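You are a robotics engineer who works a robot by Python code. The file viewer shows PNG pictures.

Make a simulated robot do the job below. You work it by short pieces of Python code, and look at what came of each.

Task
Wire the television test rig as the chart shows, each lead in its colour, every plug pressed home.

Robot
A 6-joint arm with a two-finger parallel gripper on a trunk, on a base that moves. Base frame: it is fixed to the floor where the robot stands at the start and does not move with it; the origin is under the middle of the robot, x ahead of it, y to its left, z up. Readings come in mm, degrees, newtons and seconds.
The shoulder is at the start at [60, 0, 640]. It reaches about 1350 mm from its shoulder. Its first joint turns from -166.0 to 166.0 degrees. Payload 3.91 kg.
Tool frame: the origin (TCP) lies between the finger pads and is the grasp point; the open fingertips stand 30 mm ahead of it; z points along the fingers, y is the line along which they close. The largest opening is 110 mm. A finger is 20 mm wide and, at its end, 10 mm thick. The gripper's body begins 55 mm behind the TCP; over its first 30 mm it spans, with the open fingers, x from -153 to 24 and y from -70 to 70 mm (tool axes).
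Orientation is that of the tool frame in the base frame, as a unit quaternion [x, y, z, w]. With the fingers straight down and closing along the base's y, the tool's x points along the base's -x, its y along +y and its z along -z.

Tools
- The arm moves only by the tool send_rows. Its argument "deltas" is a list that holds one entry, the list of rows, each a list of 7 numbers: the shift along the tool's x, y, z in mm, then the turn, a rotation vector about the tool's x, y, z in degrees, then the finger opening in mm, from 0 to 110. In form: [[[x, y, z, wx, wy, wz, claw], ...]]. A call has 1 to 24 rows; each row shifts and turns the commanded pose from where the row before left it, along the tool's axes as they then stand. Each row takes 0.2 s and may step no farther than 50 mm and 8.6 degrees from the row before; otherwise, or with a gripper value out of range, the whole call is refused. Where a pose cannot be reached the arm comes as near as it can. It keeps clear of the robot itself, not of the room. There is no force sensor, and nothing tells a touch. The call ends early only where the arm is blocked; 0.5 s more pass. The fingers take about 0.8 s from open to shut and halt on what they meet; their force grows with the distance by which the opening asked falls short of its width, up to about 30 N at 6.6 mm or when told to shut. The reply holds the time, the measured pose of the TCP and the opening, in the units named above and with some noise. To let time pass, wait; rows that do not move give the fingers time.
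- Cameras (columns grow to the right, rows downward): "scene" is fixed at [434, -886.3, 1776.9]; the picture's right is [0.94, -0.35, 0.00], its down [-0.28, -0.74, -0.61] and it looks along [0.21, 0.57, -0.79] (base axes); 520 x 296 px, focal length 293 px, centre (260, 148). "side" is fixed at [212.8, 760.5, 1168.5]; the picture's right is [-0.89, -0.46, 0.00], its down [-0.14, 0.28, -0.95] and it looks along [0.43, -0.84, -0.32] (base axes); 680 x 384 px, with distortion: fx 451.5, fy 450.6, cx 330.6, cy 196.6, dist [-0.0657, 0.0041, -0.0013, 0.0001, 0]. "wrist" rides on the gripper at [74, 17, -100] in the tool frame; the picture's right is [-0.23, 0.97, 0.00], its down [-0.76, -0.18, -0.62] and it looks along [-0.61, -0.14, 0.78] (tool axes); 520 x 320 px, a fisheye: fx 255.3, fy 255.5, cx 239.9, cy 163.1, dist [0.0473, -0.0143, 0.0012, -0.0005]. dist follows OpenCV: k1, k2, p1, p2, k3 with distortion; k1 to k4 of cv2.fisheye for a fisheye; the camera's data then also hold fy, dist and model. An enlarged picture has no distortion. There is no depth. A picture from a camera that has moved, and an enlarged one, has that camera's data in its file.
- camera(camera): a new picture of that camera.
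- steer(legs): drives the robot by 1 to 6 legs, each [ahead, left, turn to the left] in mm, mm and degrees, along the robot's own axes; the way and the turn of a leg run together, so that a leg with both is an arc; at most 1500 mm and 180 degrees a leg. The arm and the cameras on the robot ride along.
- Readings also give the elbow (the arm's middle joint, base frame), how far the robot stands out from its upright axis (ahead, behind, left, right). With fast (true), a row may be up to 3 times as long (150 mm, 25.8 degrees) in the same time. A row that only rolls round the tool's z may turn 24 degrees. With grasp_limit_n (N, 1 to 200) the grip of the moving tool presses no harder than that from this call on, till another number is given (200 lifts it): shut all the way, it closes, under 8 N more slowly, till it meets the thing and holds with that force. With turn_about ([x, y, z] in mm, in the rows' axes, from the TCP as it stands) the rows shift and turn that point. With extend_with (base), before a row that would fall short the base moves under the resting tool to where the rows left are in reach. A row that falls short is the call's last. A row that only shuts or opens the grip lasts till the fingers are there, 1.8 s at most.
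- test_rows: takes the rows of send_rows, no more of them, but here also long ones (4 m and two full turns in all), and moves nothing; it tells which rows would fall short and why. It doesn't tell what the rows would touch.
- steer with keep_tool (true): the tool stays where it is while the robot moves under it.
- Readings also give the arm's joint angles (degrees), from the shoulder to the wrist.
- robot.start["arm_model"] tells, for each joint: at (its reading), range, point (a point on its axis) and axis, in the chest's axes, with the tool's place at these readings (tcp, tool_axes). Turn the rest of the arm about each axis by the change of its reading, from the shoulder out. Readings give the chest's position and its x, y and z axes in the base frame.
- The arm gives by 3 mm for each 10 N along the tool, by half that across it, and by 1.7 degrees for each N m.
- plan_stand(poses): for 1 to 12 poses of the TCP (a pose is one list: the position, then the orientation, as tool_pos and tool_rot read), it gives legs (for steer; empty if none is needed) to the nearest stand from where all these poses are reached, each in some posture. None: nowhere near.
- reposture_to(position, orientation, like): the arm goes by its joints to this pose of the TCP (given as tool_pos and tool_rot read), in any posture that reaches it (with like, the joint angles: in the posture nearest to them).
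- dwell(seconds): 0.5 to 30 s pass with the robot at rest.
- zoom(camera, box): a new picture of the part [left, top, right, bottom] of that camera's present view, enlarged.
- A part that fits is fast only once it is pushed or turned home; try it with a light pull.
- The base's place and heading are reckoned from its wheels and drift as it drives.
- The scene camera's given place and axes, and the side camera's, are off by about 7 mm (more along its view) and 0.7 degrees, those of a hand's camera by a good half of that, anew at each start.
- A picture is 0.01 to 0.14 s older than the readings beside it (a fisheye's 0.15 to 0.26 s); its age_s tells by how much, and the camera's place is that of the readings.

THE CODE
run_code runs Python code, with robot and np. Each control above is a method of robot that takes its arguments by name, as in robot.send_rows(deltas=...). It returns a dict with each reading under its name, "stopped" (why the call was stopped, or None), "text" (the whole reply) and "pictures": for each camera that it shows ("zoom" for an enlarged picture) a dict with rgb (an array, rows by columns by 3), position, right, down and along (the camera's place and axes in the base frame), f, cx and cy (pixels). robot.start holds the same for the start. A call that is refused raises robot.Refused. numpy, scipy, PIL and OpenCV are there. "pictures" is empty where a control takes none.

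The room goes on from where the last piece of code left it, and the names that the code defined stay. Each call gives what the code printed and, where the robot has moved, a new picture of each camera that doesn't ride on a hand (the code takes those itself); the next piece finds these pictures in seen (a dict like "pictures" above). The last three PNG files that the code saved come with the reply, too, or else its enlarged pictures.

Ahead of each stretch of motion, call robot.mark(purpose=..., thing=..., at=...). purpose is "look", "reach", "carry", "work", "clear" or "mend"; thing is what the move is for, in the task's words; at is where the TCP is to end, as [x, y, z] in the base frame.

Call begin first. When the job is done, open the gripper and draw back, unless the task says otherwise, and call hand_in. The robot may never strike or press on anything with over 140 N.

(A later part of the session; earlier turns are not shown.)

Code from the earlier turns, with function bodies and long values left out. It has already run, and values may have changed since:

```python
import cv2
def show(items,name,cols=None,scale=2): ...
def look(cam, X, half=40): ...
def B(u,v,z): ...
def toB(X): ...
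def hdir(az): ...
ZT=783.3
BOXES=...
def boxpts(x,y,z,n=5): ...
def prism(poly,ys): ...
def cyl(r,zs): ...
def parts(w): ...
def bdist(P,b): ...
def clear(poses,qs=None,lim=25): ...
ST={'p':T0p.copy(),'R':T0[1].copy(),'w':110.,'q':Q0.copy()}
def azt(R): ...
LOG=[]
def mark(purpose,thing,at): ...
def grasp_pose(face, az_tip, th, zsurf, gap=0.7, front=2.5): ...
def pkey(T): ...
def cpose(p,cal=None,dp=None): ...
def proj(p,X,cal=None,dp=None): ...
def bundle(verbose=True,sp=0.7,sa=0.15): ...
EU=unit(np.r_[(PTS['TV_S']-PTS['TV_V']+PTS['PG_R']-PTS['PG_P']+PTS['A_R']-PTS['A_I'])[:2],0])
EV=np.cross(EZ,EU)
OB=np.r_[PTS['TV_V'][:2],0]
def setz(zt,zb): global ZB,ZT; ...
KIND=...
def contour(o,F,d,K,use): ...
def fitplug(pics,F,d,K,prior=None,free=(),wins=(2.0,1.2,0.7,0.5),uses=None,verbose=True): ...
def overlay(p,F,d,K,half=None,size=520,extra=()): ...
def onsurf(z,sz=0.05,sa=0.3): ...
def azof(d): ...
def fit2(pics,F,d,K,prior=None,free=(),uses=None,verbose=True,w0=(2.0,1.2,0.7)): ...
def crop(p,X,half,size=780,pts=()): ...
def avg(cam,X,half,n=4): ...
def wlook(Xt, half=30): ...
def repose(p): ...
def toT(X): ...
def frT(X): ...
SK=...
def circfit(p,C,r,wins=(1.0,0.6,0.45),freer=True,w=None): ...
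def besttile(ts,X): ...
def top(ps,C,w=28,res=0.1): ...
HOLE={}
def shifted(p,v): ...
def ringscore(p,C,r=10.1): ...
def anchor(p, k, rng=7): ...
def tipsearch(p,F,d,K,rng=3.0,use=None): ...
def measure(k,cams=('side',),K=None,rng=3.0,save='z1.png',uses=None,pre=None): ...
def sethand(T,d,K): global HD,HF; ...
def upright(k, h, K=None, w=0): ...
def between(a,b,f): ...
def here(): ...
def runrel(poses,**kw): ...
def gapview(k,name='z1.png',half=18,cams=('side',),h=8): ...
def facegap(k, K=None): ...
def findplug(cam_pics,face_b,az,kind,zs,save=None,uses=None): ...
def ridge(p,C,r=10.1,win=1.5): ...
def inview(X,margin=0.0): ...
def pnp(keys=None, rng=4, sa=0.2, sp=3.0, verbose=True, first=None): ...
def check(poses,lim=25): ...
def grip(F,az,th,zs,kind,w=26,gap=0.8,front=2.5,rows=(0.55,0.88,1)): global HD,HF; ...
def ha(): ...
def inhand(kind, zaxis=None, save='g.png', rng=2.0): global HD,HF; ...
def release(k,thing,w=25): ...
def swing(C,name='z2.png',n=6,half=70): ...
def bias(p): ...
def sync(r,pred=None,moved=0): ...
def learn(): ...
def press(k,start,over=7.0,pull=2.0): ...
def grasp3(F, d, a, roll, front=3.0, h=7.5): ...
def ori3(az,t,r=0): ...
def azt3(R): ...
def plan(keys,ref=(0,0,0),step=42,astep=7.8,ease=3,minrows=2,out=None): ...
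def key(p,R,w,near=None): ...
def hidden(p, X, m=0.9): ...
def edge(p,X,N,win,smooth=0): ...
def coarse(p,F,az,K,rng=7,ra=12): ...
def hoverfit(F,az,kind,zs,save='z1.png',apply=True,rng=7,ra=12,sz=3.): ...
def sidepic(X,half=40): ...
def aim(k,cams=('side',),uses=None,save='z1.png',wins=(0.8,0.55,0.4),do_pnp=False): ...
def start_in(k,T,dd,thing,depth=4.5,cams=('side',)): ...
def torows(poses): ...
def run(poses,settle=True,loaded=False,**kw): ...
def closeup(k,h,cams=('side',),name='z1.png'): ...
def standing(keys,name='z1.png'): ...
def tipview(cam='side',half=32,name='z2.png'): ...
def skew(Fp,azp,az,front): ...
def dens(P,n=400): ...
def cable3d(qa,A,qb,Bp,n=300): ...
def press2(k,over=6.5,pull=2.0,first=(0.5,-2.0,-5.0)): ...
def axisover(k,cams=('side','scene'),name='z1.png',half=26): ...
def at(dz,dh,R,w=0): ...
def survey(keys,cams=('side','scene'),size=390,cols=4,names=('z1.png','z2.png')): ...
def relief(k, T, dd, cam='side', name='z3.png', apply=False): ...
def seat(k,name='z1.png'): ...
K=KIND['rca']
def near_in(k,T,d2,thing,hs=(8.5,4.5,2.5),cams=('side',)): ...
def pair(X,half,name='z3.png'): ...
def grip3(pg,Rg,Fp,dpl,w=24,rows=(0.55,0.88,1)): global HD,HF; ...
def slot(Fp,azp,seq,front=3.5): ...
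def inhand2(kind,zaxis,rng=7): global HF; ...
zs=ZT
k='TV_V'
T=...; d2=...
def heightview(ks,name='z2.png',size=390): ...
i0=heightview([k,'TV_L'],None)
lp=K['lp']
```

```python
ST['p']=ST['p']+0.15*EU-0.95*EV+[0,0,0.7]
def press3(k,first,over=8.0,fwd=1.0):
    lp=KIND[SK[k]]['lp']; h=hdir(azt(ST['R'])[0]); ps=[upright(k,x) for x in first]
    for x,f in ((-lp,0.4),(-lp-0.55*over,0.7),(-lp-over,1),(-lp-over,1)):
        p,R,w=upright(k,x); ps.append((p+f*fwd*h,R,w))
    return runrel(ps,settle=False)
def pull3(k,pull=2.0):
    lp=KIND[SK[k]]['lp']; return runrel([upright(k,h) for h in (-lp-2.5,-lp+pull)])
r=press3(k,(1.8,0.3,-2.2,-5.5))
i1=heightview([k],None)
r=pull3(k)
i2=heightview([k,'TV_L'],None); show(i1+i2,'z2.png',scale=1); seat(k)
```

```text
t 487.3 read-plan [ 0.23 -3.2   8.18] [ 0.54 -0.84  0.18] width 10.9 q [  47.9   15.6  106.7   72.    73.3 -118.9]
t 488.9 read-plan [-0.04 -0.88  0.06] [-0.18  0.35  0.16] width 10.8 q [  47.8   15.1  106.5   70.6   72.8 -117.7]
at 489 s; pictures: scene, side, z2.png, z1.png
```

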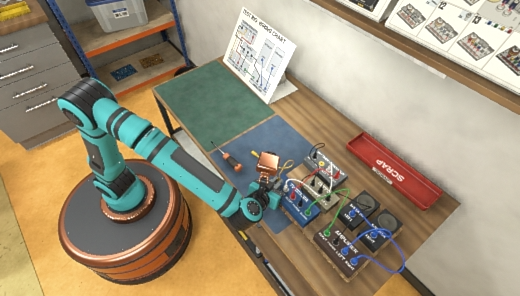

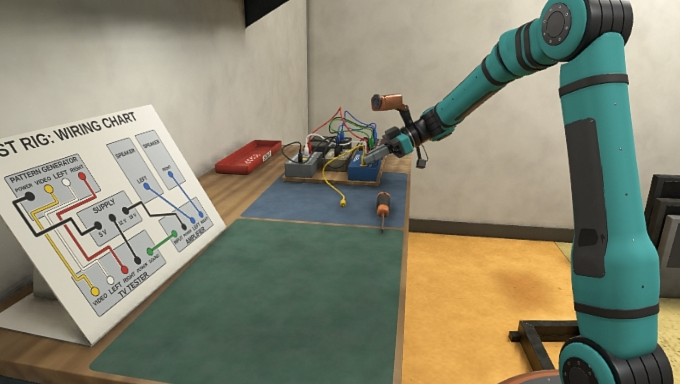

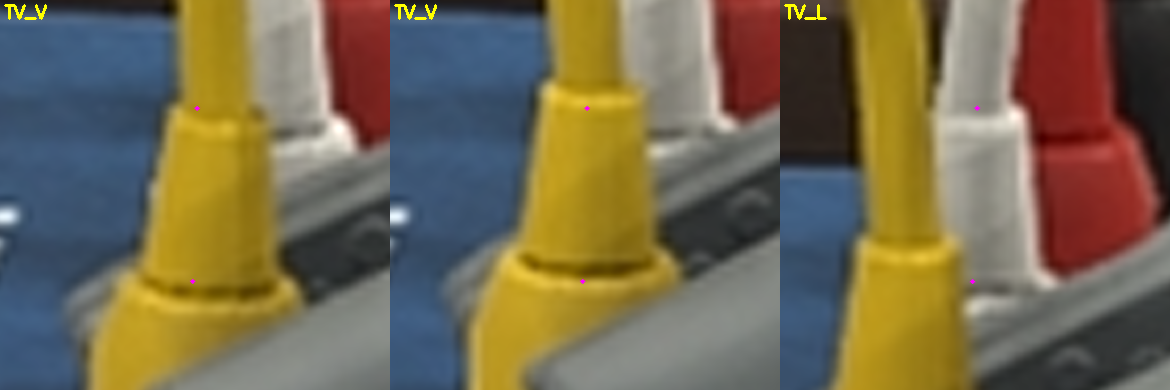

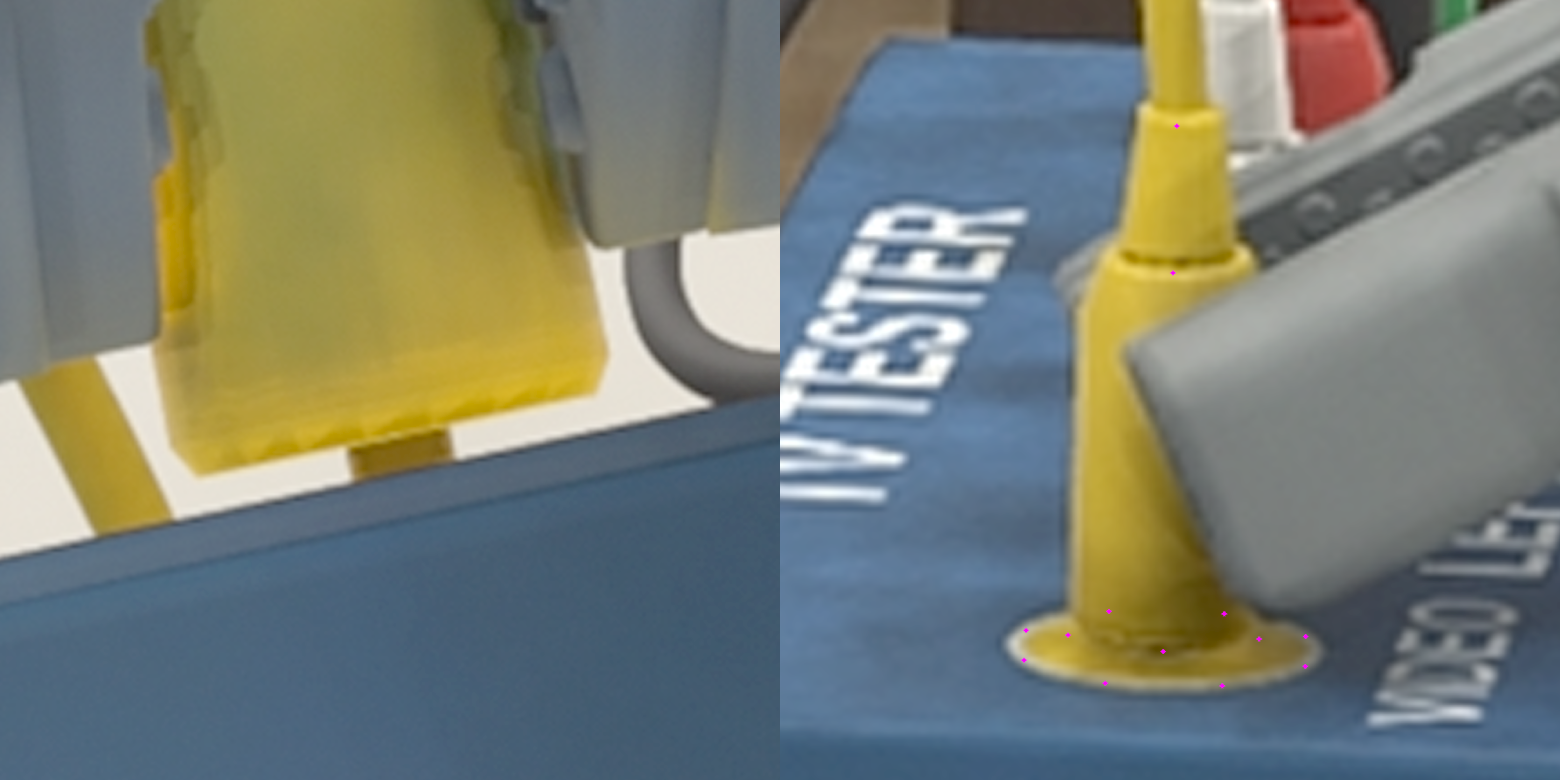

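```python
r=runrel([upright(k,h) for h in (-3.0,1.2,2.5)]); closeup(k,2.5)
T,dd=aim(k,wins=(1.5,0.8,0.55,0.4),save='z2.png'); d2=relief(k,T,dd); print(np.degrees(toB(OB+d2)))
```

```text
t 490.4 read-plan [ 0.41 -2.01  1.35] [ 0.18 -0.21  0.19] width 10.8 q [  47.8   14.8  105.8   70.9   73.4 -116.9]
fit: n 82 median 0.93 sd [0.07 0.05 0.05 0.39 0.51] {}
  predicted tip-hole [-0.   0.   2.5] | fitted [-0.27  0.66  2.27] tilt [-0.54  0.63]
  relief off by -0.10 along [ 0.1  -0.99 -0.01] -> -0.2 deg
[ -0.53   0.48 -57.29]
at 490 s; pictures: scene, side, z1.png, z2.png, z3.png
```

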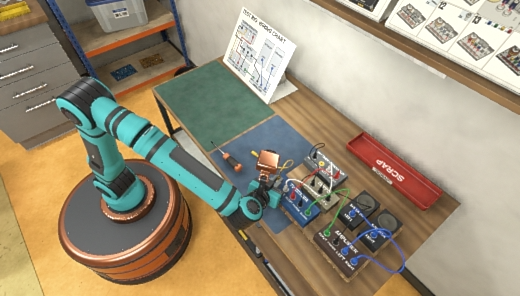

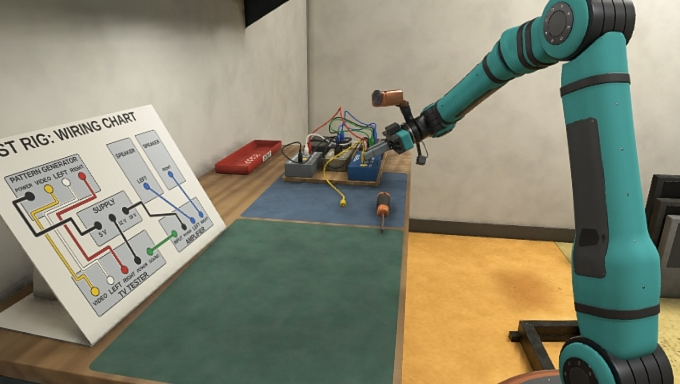

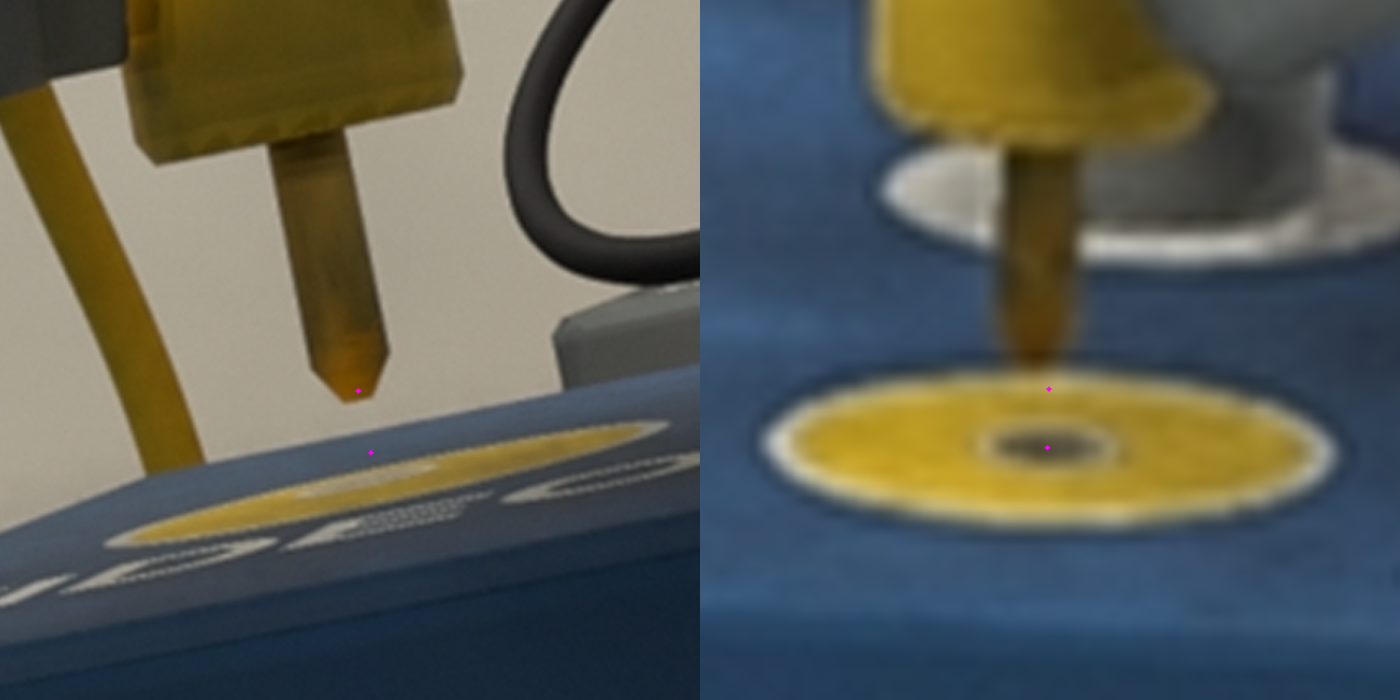

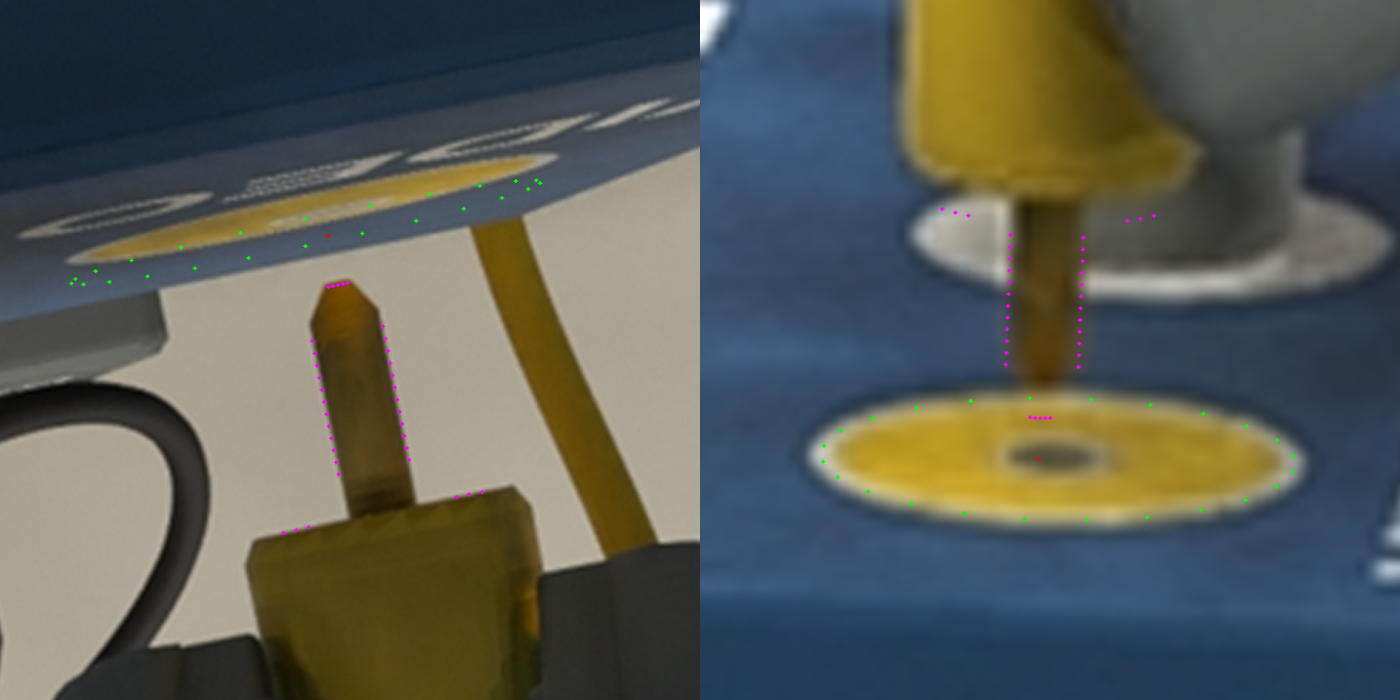

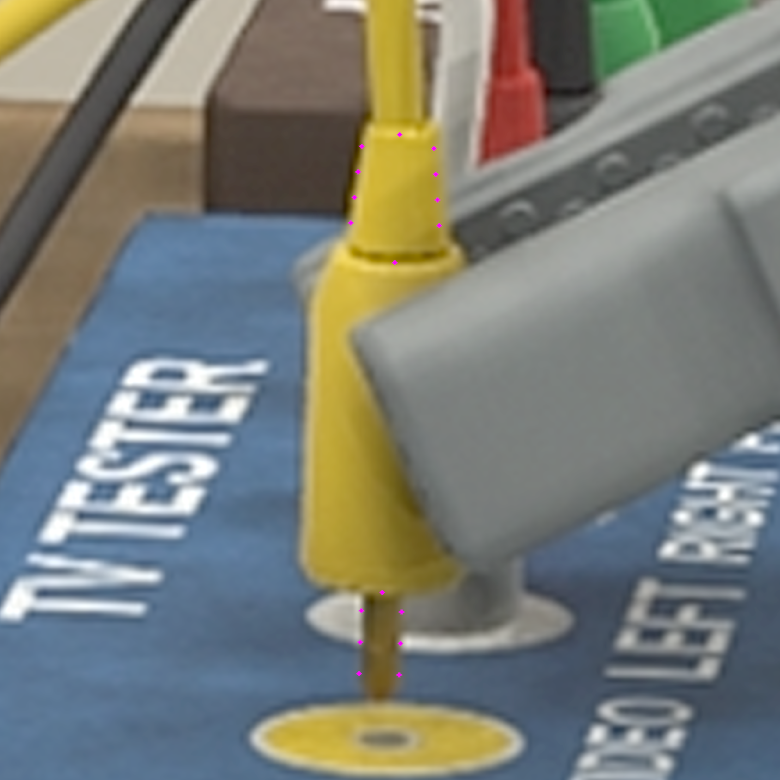

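```python
ST['p']=ST['p']+0.15*EU+0.25*EV+[0,0,0.4]
r=press3(k,(1.8,0.3,-2.2,-5.0,-7.5),over=6.0,fwd=1.6)
i1=heightview([k],None)
r=runrel([upright(k,h) for h in (-lp-2.5,-lp+1.2)])
i2=heightview([k,'TV_L'],None); show(i1+i2,'z2.png',scale=1); seat(k)
```

```text
t 492.3 read-plan [ 0.04 -3.66  6.55] [ 0.29 -0.94 -0.  ] width 10.8 q [  47.9   15.5  106.8   72.    73.1 -119. ]
t 493.5 read-plan [ 0.06 -1.66 -0.12] [-0.01 -0.12  0.07] width 10.9 q [  47.8   15.3  106.6   71.1   72.9 -118.1]
at 494 s; pictures: scene, side, z2.png, z1.png
```

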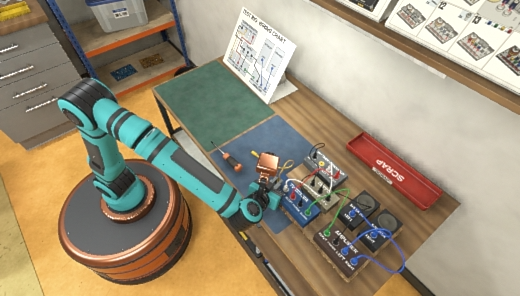

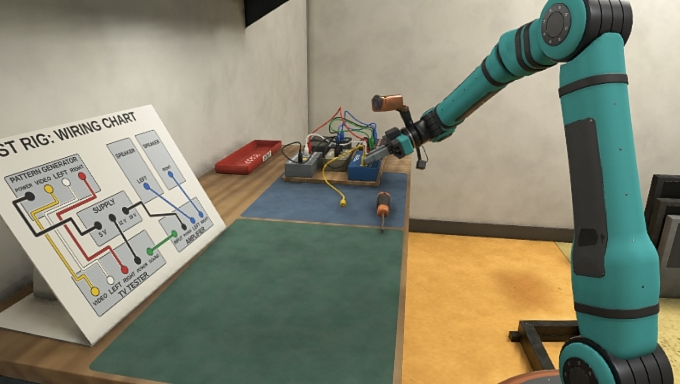

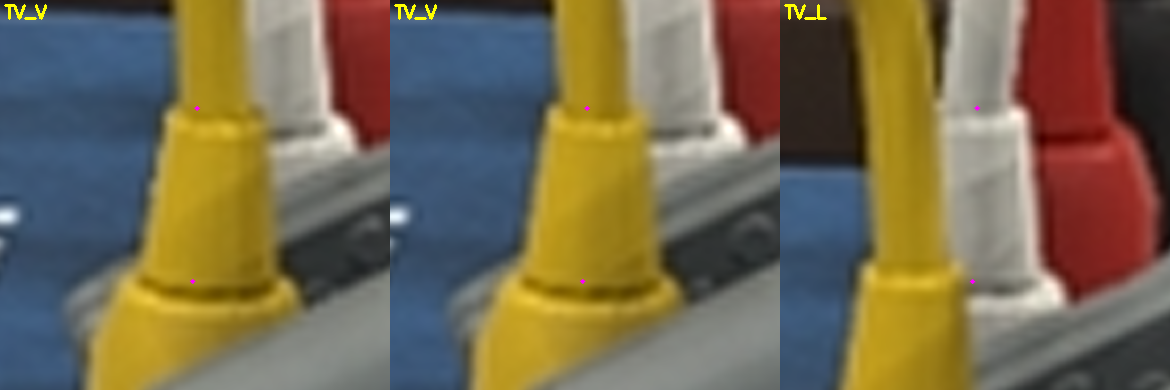

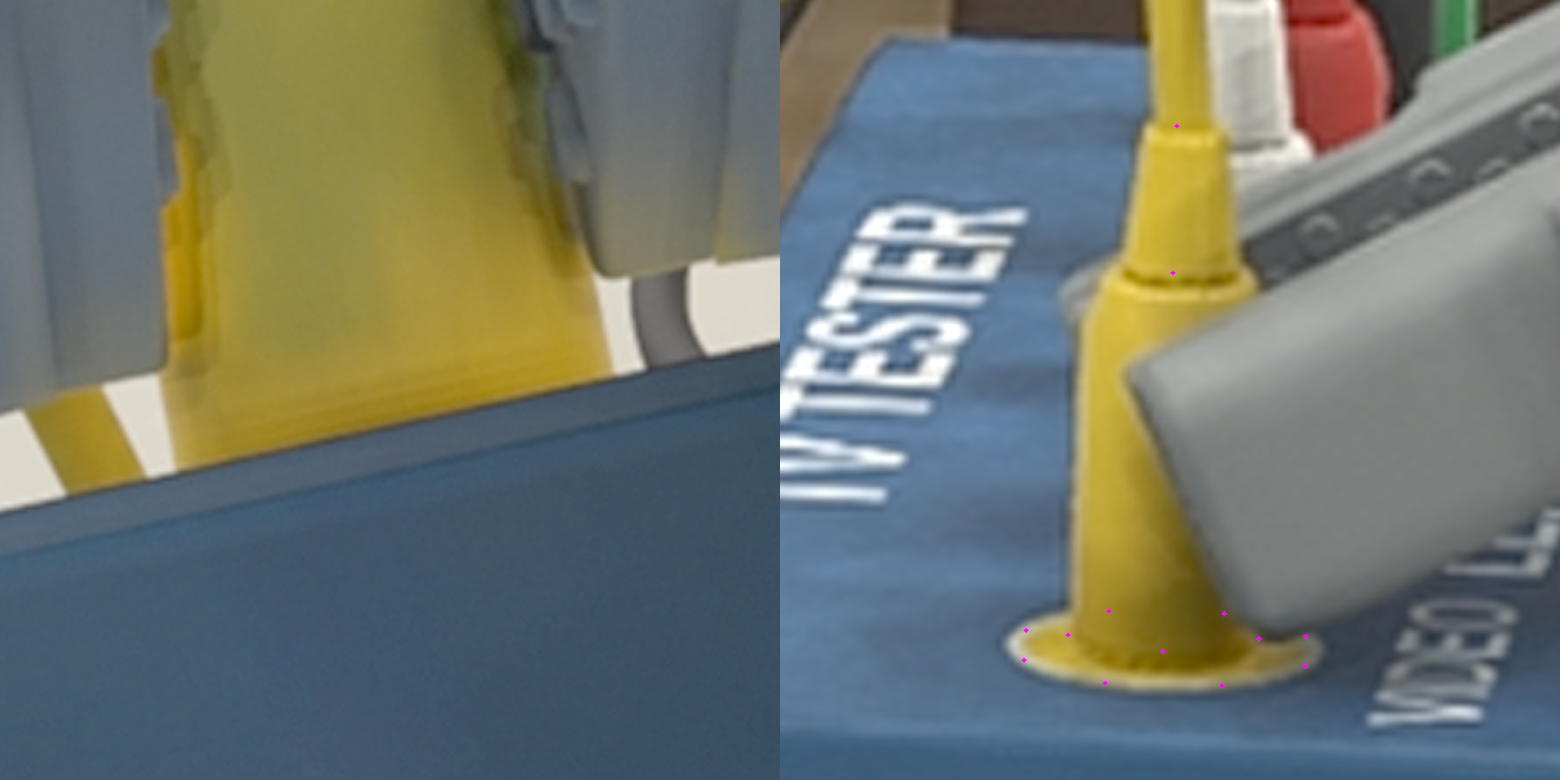

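```python
heightview(['TV_V','TV_L','TV_R'])
seat('TV_V')
```

```text
at 494 s; pictures: z2.png, z1.png
```

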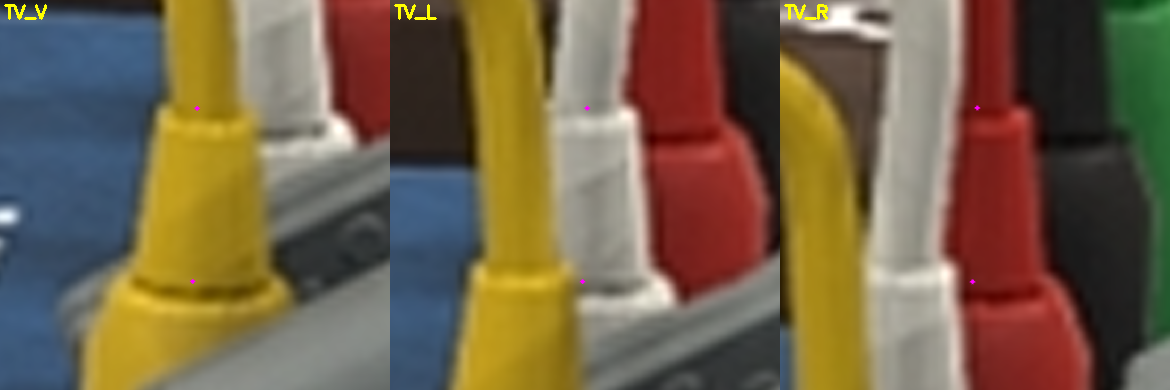

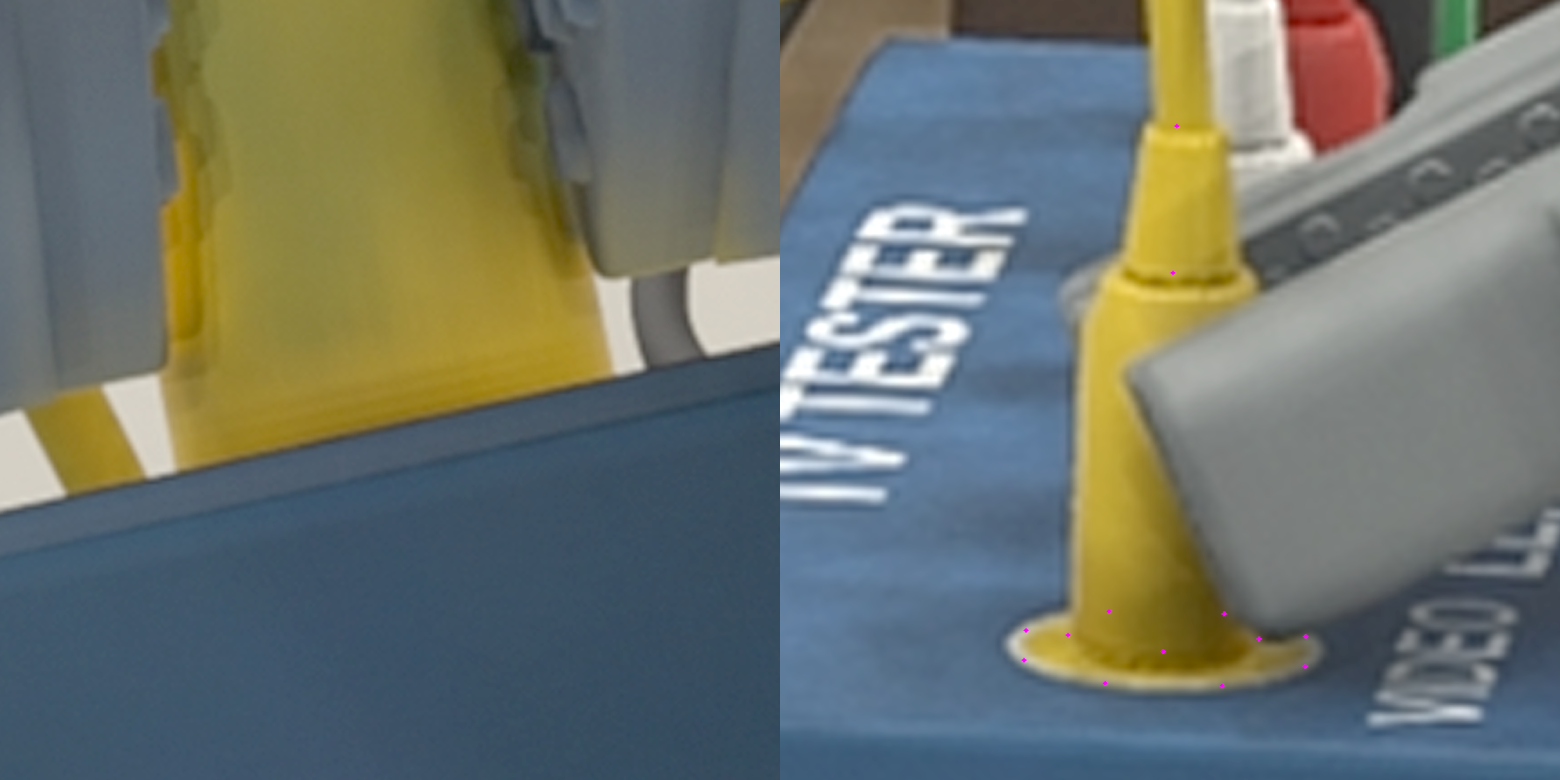

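```python
print(len(LOG))
for i,(pl,st) in list(enumerate(LOG))[-40:]:
    print(i, st['t'], toB(pl[0]).round(1), 'w',pl[2], 'read-plan', (toB(st['pm'])-toB(pl[0])).round(2), 'raw-plan',(toB(st['raw'])-toB(pl[0])).round(2))
```

```text
153
113 385.1 [ 99.2 201.  889.9] w 0.0 read-plan [ 0.85 -1.06 -1.43] raw-plan [ 3.43  0.46 -3.89]
114 386.6 [ 98.2 201.8 874.8] w 0 read-plan [-1.69  0.35  0.39] raw-plan [ 1.25  1.45 -1.31]
115 387.9 [ 98.2 201.8 873.8] w 0 read-plan [ 0.19 -0.94  0.08] raw-plan [ 3.12 -0.68 -1.71]
116 389.4 [ 98.2 201.8 868.3] w 0 read-plan [ 1.13 -0.51  1.94] raw-plan [4.83 0.16 0.59]
117 390.2 [ 98.2 201.8 855.5] w 0 read-plan [ 1.12 -0.29  6.75] raw-plan [4.38 0.4  5.29]
118 391.5 [ 98.2 201.8 864.5] w 0 read-plan [ 1.59  0.01 -1.95] raw-plan [ 4.8   0.38 -3.41]
119 392.7 [ 98.2 201.8 862.5] w 22 read-plan [1.37 0.56 1.43] raw-plan [ 4.75  0.91 -0.21]
120 401.5 [-604.4  -26.1  837.6] w 32.0 read-plan [-0.14 -0.04  0.78] raw-plan [-0.6   0.06 -1.07]
121 403.4 [-606.9  -25.7  813.7] w 0 read-plan [ 1.97  0.57 -1.19] raw-plan [ 2.31  0.59 -2.37]
122 410.2 [-194.1  -39.3 1160. ] w 0.0 read-plan [ 0.62  1.57 -0.46] raw-plan [ 2.94  2.87 -2.79]
123 422.8 [ 45.8 -24.2 888.3] w 0.0 read-plan [ 0.2  -1.01 -0.97] raw-plan [ 2.54  0.09 -2.29]
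124 424.2 [ 46.2 -25.7 873.7] w 0 read-plan [-0.44  1.44  0.66] raw-plan [ 2.27  2.76 -1.79]
125 425.8 [ 46.2 -25.7 867.5] w 0 read-plan [-1.16  0.69  1.95] raw-plan [1.35 1.79 0.31]
126 426.6 [ 46.2 -25.7 854.7] w 0 read-plan [-0.34  0.39  6.48] raw-plan [1.33 1.06 5.21]
127 427.9 [ 46.2 -25.7 863.7] w 0 read-plan [-0.46  1.28 -1.67] raw-plan [ 1.29  1.59 -3.29]
128 428.9 [ 46.2 -25.7 861.7] w 21 read-plan [-0.39  0.42  2.46] raw-plan [1.56 1.1  1.01]
129 434.1 [-173.2   14.2  837.8] w 32.0 read-plan [-0.81  0.08  2.51] raw-plan [0.95 1.5  0.51]
130 436.6 [-170.3   22.9  813.8] w 17 read-plan [ 0.45  0.72 -0.07] raw-plan [ 1.7   1.5  -1.92]
131 438.1 [-171.4   22.2  813.8] w 0 read-plan [ 0.38  1.28 -0.83] raw-plan [ 2.15  2.08 -2.52]
132 439.8 [-177.8   17.8  813.5] w 20 read-plan [ 0.84  0.21 -0.41] raw-plan [ 3.29  1.17 -1.82]
133 441.0 [-177.    18.3  813.5] w 0 read-plan [ 0.89  0.41 -0.39] raw-plan [ 3.15  1.04 -1.82]
134 446.6 [ 62.2 204.4 886.6] w 0.0 read-plan [-0.34  0.73 -2.12] raw-plan [ 2.22  1.61 -3.5 ]
135 448.1 [ 61.8 204.6 870.7] w 0 read-plan [ 0.34 -0.1   0.75] raw-plan [ 2.17  1.27 -0.25]
136 450.0 [ 61.8 204.6 864.7] w 0 read-plan [-0.25  1.06  1.01] raw-plan [ 2.15  1.18 -0.65]
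137 450.8 [ 61.8 204.6 852.4] w 0 read-plan [-0.16  0.24  5.85] raw-plan [3.13 0.98 3.85]
138 452.0 [ 61.8 204.6 860.9] w 0 read-plan [ 0.17  0.04 -2.91] raw-plan [ 3.51  0.87 -4.35]
139 453.4 [ 61.8 204.6 858.9] w 21 read-plan [ 0.42 -0.01  2.18] raw-plan [3.8  0.78 1.45]
140 458.0 [-111.   306.5  837.4] w 32.0 read-plan [0.35 0.37 1.27] raw-plan [ 2.3   0.79 -0.45]
141 459.9 [-112.4  307.5  813.5] w 0 read-plan [ 0.39  0.56 -0.05] raw-plan [ 2.73  1.65 -1.55]
142 467.4 [-236.2  -36.1 1159.4] w 0.0 read-plan [-1.74  0.56  0.23] raw-plan [ 0.81  1.88 -1.26]
143 479.8 [  7.9 -24.1 887.7] w 0.0 read-plan [ 2.02  0.33 -2.05] raw-plan [ 3.61  1.54 -3.86]
144 481.4 [  7.7 -23.5 873.3] w 0 read-plan [-0.62 -1.95  1.04] raw-plan [ 1.64 -0.99 -1.03]
145 482.9 [  7.7 -23.5 854.3] w 0 read-plan [-0.59 -2.39  6.16] raw-plan [ 0.86 -1.49  4.37]
146 484.2 [  7.7 -23.5 863.3] w 0 read-plan [-0.23 -1.    0.14] raw-plan [ 2.54  0.61 -2.53]
147 485.7 [  7.7 -23.5 873.3] w 0 read-plan [ 0.32 -3.01  0.88] raw-plan [ 2.52 -1.89 -1.13]
148 487.3 [  7.4 -22.5 853.3] w 0 read-plan [ 0.23 -3.2   8.18] raw-plan [ 2.54 -1.79  6.27]
149 488.9 [  7.7 -23.5 863.3] w 0 read-plan [-0.04 -0.88  0.06] raw-plan [ 1.85  0.41 -1.43]
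150 490.4 [  7.7 -23.5 873.6] w 0 read-plan [ 0.41 -2.01  1.35] raw-plan [ 2.35 -0.37 -0.53]
151 492.3 [  7.2 -22.  855.3] w 0 read-plan [ 0.04 -3.66  6.55] raw-plan [ 3.04 -2.76  5.37]
152 493.5 [  7.7 -23.5 862.5] w 0 read-plan [ 0.06 -1.66 -0.12] raw-plan [ 2.52 -0.84 -1.43]
at 494 s; pictures: none, as the robot has not moved
```

```python
k='TV_V'; lp=KIND['rca']['lp']
before=heightview(['TV_V'],name=None)[0]
c=HOLE[k]+[0,0,3]; wb=wlook(toT(c),25)
mark('work','yellow lead (TV tester video): light pull',upright(k,-lp+2.2)[0])
r=runrel([upright(k,-lp+2.2)])
after=heightview(['TV_V','TV_L'],name=None)
show([before]+after,'z2.png',scale=1)
seat(k)
```

```text
t 494.3 read-plan [-0.04 -1.66 -1.12] [-0.21 -0.12 -0.16] width 11.0 q [  47.8   15.2  106.7   71.1   72.6 -118.2]
at 494 s; pictures: scene, side, z2.png, z1.png
```

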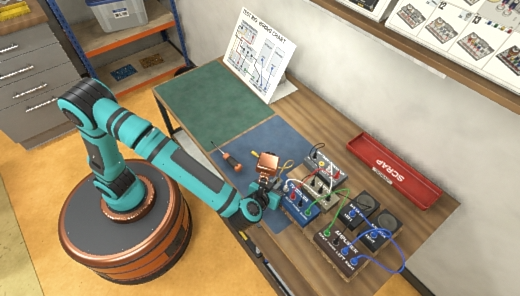

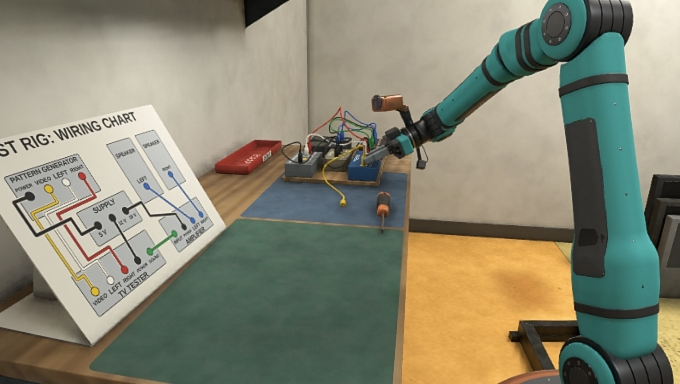

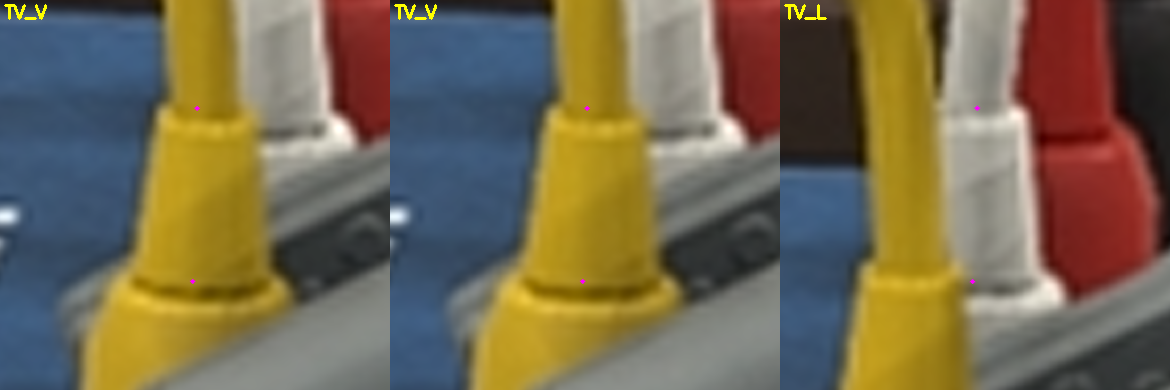

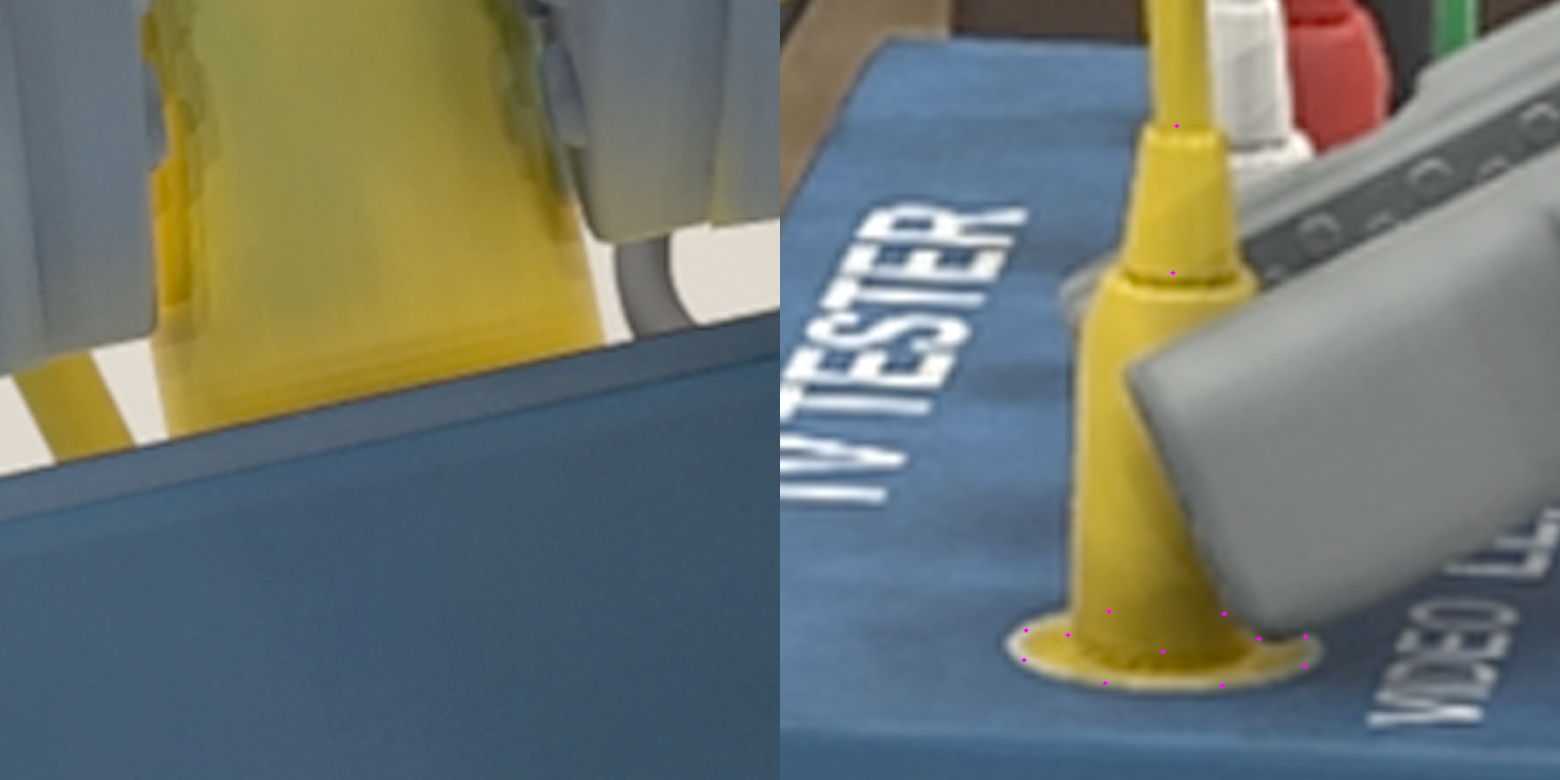

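```python
for i,(pl,st) in enumerate(LOG):
    P=toB(pl[0]); dmin=min((np.linalg.norm((toB(HOLE[kk])-toB(pl[0]+pl[1]@np.array([0,0,25.])))[:2]),kk) for kk in HOLE)
    if P[2]<900 and P[2]>840: print(i, st['t'], dmin[1], P.round(1), 'w',pl[2], 'dz %.2f'%(st['pm'][2]-pl[0][2]), 'z %.2f'%st['pm'][2], 'tilt %.0f'%azt(pl[1])[1])
```

```text
Traceback (most recent call last):
  File "code183", line 3, in <module>
    if P[2]<900 and P[2]>840: print(i, st['t'], dmin[1], P.round(1), 'w',pl[2], 'dz %.2f'%(st['pm'][2]-pl[0][2]), 'z %.2f'%st['pm'][2], 'tilt %.0f'%azt(pl[1])[1])
                                                                                           ~~^^^^^^
KeyError: 'pm'
at 494 s; pictures: none, as the robot has not moved
```

```python
for i,(pl,st) in enumerate(LOG):
    P=toB(pl[0]); dmin=min((np.linalg.norm((toB(HOLE[kk])-toB(pl[0]+pl[1]@np.array([0,0,25.])))[:2]),kk) for kk in HOLE)
    pr=(st['raw']+st['camp'])/2 if 'camp' in st else st['raw']
    pm=pr-bias(pr)
    if P[2]<900 and P[2]>845: print(i, st['t'], dmin[1], P.round(1), 'w',pl[2], 'dz %.2f'%(pm[2]-pl[0][2]), 'z %.2f'%pm[2], 'tilt %.0f'%azt(pl[1])[1])
```

```text
0 4.6 PG_P [-270.3  136.1  870.1] w 34.0 dz 1.59 z 871.67 tilt -29
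5 33.4 A_R [360.4 -23.2 893.6] w 0 dz 0.79 z 894.43 tilt 61
6 34.8 A_R [360.4 -23.1 882.2] w 0 dz 2.14 z 884.34 tilt 61
7 36.3 A_R [360.4 -23.1 858.2] w 0 dz 6.97 z 865.17 tilt 61
8 37.1 A_R [360.4 -23.1 854.7] w 0 dz 6.96 z 861.67 tilt 61
9 37.8 A_R [360.4 -23.1 863.7] w 0 dz -1.31 z 862.39 tilt 61
10 38.5 A_R [360.4 -23.1 861.7] w 27 dz 3.23 z 864.93 tilt 61
12 43.8 TV_S [149.4  10.  885.3] w 30 dz -2.07 z 883.26 tilt -29
13 45.1 TV_S [149.7  10.3 868.3] w 0 dz -1.08 z 867.26 tilt -30
14 49.6 SP_R [318.9 120.8 899. ] w 0.0 dz -2.12 z 896.93 tilt 60
15 50.9 SP_R [318.9 120.7 882.3] w 0 dz 0.04 z 882.35 tilt 60
16 52.4 SP_R [318.9 120.7 854.3] w 0 dz 6.22 z 860.53 tilt 60
17 53.1 SP_R [318.9 120.7 863.8] w 0 dz -2.56 z 861.25 tilt 60
18 54.1 SP_R [318.9 120.7 861.8] w 25 dz 0.81 z 862.62 tilt 60
23 89.2 A_L [321.6 -24.4 899.3] w 0.0 dz -0.59 z 898.69 tilt 63
24 91.7 A_L [321.5 -24.6 883.1] w 0 dz -0.25 z 882.81 tilt 64
25 93.2 A_L [321.5 -24.6 855.6] w 0 dz 6.27 z 861.83 tilt 64
26 94.6 A_L [321.5 -24.6 864.6] w 0 dz -2.69 z 861.87 tilt 64
27 95.8 A_L [321.5 -24.6 862.6] w 24 dz 1.64 z 864.20 tilt 64
28 99.1 TV_S [168.  -78.2 854.7] w 30.0 dz 2.98 z 857.71 tilt 21
31 108.1 SP_L [229.  109.9 885.6] w 0 dz 0.24 z 885.81 tilt 55
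32 109.8 SP_L [229.  109.9 858.1] w 0 dz 6.50 z 864.56 tilt 55
33 111.0 SP_L [229.  109.9 867.1] w 0 dz -1.98 z 865.08 tilt 55
34 112.7 SP_L [229.  109.9 865.1] w 25 dz 1.47 z 866.54 tilt 55
38 143.6 A_P [282.9 -25.5 878.9] w 0.0 dz -0.11 z 878.75 tilt 62
39 145.9 A_P [282.9 -26.6 867.4] w 0 dz 1.28 z 868.70 tilt 62
40 146.8 A_P [282.9 -26.6 855.7] w 0 dz 6.95 z 862.67 tilt 62
41 148.2 A_P [282.9 -26.6 864.7] w 0 dz -2.00 z 862.72 tilt 62
42 149.2 A_P [282.9 -26.6 862.7] w 22 dz 2.19 z 864.90 tilt 62
43 154.1 TV_R [ 77.3 -28.9 892.5] w 33.99999999999999 dz 1.36 z 893.83 tilt -27
44 156.1 TV_R [ 77.5 -26.7 868.2] w 0 dz 0.59 z 868.81 tilt -27
45 160.6 S19 [134.   91.7 880.7] w 0.0 dz 0.53 z 881.23 tilt 63
46 162.6 S19 [133.3  91.7 867.2] w 0 dz 1.10 z 868.29 tilt 63
47 163.5 S19 [133.3  91.7 855.5] w 0 dz 6.16 z 861.66 tilt 63
48 164.7 S19 [133.3  91.7 864.5] w 0 dz -1.72 z 862.77 tilt 63
49 165.9 S19 [133.3  91.7 862.5] w 22 dz 1.08 z 863.58 tilt 63
54 193.9 A_I [252.1 -24.4 881.4] w 0.0 dz -1.37 z 880.00 tilt 63
55 195.4 A_I [252.2 -24.5 869.6] w 0 dz 1.34 z 870.92 tilt 63
56 196.4 A_I [252.2 -24.5 854.9] w 0 dz 5.57 z 860.45 tilt 63
57 197.6 A_I [252.2 -24.5 862.9] w 0 dz -1.81 z 861.06 tilt 63
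58 198.9 A_I [252.2 -24.5 860.9] w 18 dz 2.22 z 863.10 tilt 63
59 204.2 TV_L [ 49.1  25.3 892.8] w 36.00000000000001 dz 1.77 z 894.58 tilt -20
60 206.1 TV_L [ 49.3  25.7 868.7] w 30 dz -0.41 z 868.30 tilt -20
61 207.2 TV_L [ 51.2  25.8 868.7] w 0 dz 0.39 z 869.09 tilt -20
62 212.3 TV_S [145.9 -25.3 888.6] w 0.0 dz -0.17 z 888.44 tilt 70
63 214.1 TV_S [145.9 -25.3 873.6] w 0 dz 0.26 z 873.89 tilt 70
64 215.7 TV_S [145.9 -25.3 866.6] w 0 dz 1.28 z 867.91 tilt 70
65 216.8 TV_S [145.9 -25.3 851.9] w 0 dz 5.14 z 857.07 tilt 70
66 218.4 TV_S [145.9 -25.3 859.9] w 0 dz -1.71 z 858.22 tilt 70
67 219.8 TV_S [145.9 -25.3 857.9] w 21 dz 1.99 z 859.92 tilt 70
71 251.1 S12 [113.9  67.4 888.4] w 0.0 dz -1.26 z 887.10 tilt 62
72 252.7 S12 [113.5  66.8 867.8] w 0 dz 1.08 z 868.87 tilt 62
73 253.7 S12 [113.5  66.8 856.6] w 0 dz 5.60 z 862.18 tilt 62
74 255.0 S12 [113.5  66.8 865.1] w 0 dz -1.07 z 864.01 tilt 62
75 256.3 S12 [113.5  66.8 863.1] w 22 dz 1.74 z 864.83 tilt 62
78 268.4 TV_P [114.  -25.5 878.3] w 0.0 dz -0.77 z 877.48 tilt 79
79 270.0 TV_P [114.1 -26.  861.8] w 0 dz 2.22 z 864.03 tilt 79
80 270.9 TV_P [114.1 -26.  850.6] w 0 dz 7.15 z 857.76 tilt 79
81 272.2 TV_P [114.1 -26.  859.1] w 0 dz -0.98 z 858.14 tilt 79
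82 273.4 TV_P [114.1 -26.  857.1] w 21 dz 1.76 z 858.87 tilt 79
86 302.1 PG_P [ -9.4 158.7 887.2] w 0.0 dz -0.56 z 886.60 tilt 63
87 303.5 PG_P [ -9.  159.7 874.4] w 0 dz 0.70 z 875.06 tilt 63
88 305.1 PG_P [ -9.  159.7 856.2] w 0 dz 5.63 z 861.79 tilt 63
89 306.3 PG_P [ -9.  159.7 864.7] w 0 dz -1.65 z 863.02 tilt 63
90 307.5 PG_P [ -9.4 158.4 862.5] w 0 dz 0.45 z 862.92 tilt 63
91 308.8 PG_P [ -9.4 158.4 862.5] w 22 dz -0.42 z 862.05 tilt 63
92 310.2 PG_P [ -9.9 157.6 854.1] w 0 dz 5.60 z 859.75 tilt 66
93 311.6 PG_P [-10.2 156.7 863.1] w 0 dz -1.87 z 861.28 tilt 66
94 312.8 PG_P [-10.2 156.7 861.1] w 22 dz 2.27 z 863.42 tilt 66
97 324.5 S5 [ 75.   67.1 889.3] w 0.0 dz -3.82 z 885.50 tilt 63
98 326.0 S5 [ 75.4  68.1 877.4] w 0 dz 0.94 z 878.32 tilt 59
99 327.6 S5 [ 75.4  68.1 859.2] w 0 dz 6.24 z 865.43 tilt 59
100 328.8 S5 [ 75.4  68.1 867.7] w 0 dz -0.89 z 866.80 tilt 59
101 329.9 S5 [ 75.4  68.1 865.7] w 22 dz 2.49 z 868.18 tilt 59
105 365.9 TV_R [ 72.2 -25.  888.4] w 0.0 dz 1.56 z 889.97 tilt 63
106 367.4 TV_R [ 72.2 -25.5 875.6] w 0 dz -0.02 z 875.55 tilt 64
107 369.4 TV_R [ 72.2 -25.5 869.1] w 0 dz 0.21 z 869.27 tilt 64
108 370.4 TV_R [ 72.2 -25.5 856.8] w 0 dz 7.07 z 863.84 tilt 64
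109 371.6 TV_R [ 72.2 -25.5 865.3] w 0 dz -1.43 z 863.84 tilt 64
110 372.9 TV_R [ 72.2 -25.5 863.3] w 21 dz 1.37 z 864.64 tilt 64
113 385.1 PG_R [ 99.2 201.  889.9] w 0.0 dz -1.44 z 888.44 tilt 63
114 386.6 PG_R [ 98.2 201.8 874.8] w 0 dz 0.39 z 875.20 tilt 65
115 387.9 PG_R [ 98.2 201.8 873.8] w 0 dz 0.08 z 873.89 tilt 65
116 389.4 PG_R [ 98.2 201.8 868.3] w 0 dz 1.94 z 870.25 tilt 65
117 390.2 PG_R [ 98.2 201.8 855.5] w 0 dz 6.75 z 862.26 tilt 65
118 391.5 PG_R [ 98.2 201.8 864.5] w 0 dz -1.95 z 862.57 tilt 65
119 392.7 PG_R [ 98.2 201.8 862.5] w 22 dz 1.43 z 863.94 tilt 65
123 422.8 TV_L [ 45.8 -24.2 888.3] w 0.0 dz -0.97 z 887.32 tilt 63
124 424.2 TV_L [ 46.2 -25.7 873.7] w 0 dz 0.66 z 874.35 tilt 65
125 425.8 TV_L [ 46.2 -25.7 867.5] w 0 dz 1.95 z 869.44 tilt 65
126 426.6 TV_L [ 46.2 -25.7 854.7] w 0 dz 6.48 z 861.16 tilt 65
127 427.9 TV_L [ 46.2 -25.7 863.7] w 0 dz -1.67 z 862.02 tilt 65
128 428.9 TV_L [ 46.2 -25.7 861.7] w 21 dz 2.46 z 864.15 tilt 65
134 446.6 PG_L [ 62.2 204.4 886.6] w 0.0 dz -2.12 z 884.48 tilt 65
135 448.1 PG_L [ 61.8 204.6 870.7] w 0 dz 0.75 z 871.41 tilt 65
136 450.0 PG_L [ 61.8 204.6 864.7] w 0 dz 1.01 z 865.67 tilt 65
137 450.8 PG_L [ 61.8 204.6 852.4] w 0 dz 5.85 z 858.20 tilt 65
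138 452.0 PG_L [ 61.8 204.6 860.9] w 0 dz -2.91 z 857.95 tilt 65
139 453.4 PG_L [ 61.8 204.6 858.9] w 21 dz 2.18 z 861.04 tilt 65
143 479.8 TV_V [  7.9 -24.1 887.7] w 0.0 dz -2.05 z 885.61 tilt 64
144 481.4 TV_V [  7.7 -23.5 873.3] w 0 dz 1.04 z 874.37 tilt 65
145 482.9 TV_V [  7.7 -23.5 854.3] w 0 dz 6.16 z 860.50 tilt 65
146 484.2 TV_V [  7.7 -23.5 863.3] w 0 dz 0.14 z 863.47 tilt 65
147 485.7 TV_V [  7.7 -23.5 873.3] w 0 dz 0.88 z 874.21 tilt 65
148 487.3 TV_V [  7.4 -22.5 853.3] w 0 dz 8.18 z 861.52 tilt 65
149 488.9 TV_V [  7.7 -23.5 863.3] w 0 dz 0.06 z 863.39 tilt 65
150 490.4 TV_V [  7.7 -23.5 873.6] w 0 dz 1.35 z 874.98 tilt 65
151 492.3 TV_V [  7.2 -22.  855.3] w 0 dz 6.55 z 861.89 tilt 65
152 493.5 TV_V [  7.7 -23.5 862.5] w 0 dz -0.12 z 862.41 tilt 65
153 494.3 TV_V [  7.7 -23.5 863.5] w 0 dz -1.12 z 862.42 tilt 65
at 494 s; pictures: none, as the robot has not moved
```

```python
X=B(-195,28,zs+6)
pics=[look('scene',X,45),sidepic(X,45)]
Fp,dp_=findplug(pics,(-203,27),189.5,'rca',zs,save='z1.png')
qa,qb=pair(B(-110,50,810),130,'z3.png')
print(BOXES)
```

```text
fit: n 83 median 0.63 sd [0.12 0.22 0.14 0.42 0.55] {}
plug at [-202.65   26.72  787.66] az -170.9 pitch -0.1
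{'TV': (-22, 175, -37, 41, 0, 836.5), 'SUP': (57, 185, 58, 127, 0, 836.5), 'PG': (-22, 135, 144, 222, 0, 836.5), 'AMP': (222, 379, -37, 41, 0, 836.5), 'SPL': (213, 286, 85, 222, 0, 839.5), 'SPR': (304, 378, 85, 222, 0, 839.5), 'board': (-34, 388, -44, 230, 0, 796), 'table': (-845, 458, -133, 490, 700, 781.5), 'tray': (20, 395, 350, 470, 0, 822), 'chart': (-810, -372, 255, 450, 0, 1090), 'shelf': (-900, 500, 270, 490, 1300, 1700), 'wall': (-2000, 2000, 490, 600, 0, 2500), 'driver': (-365, -155, -85, -50, 0, 816)}
at 494 s; pictures: z1.png, z3.png
```

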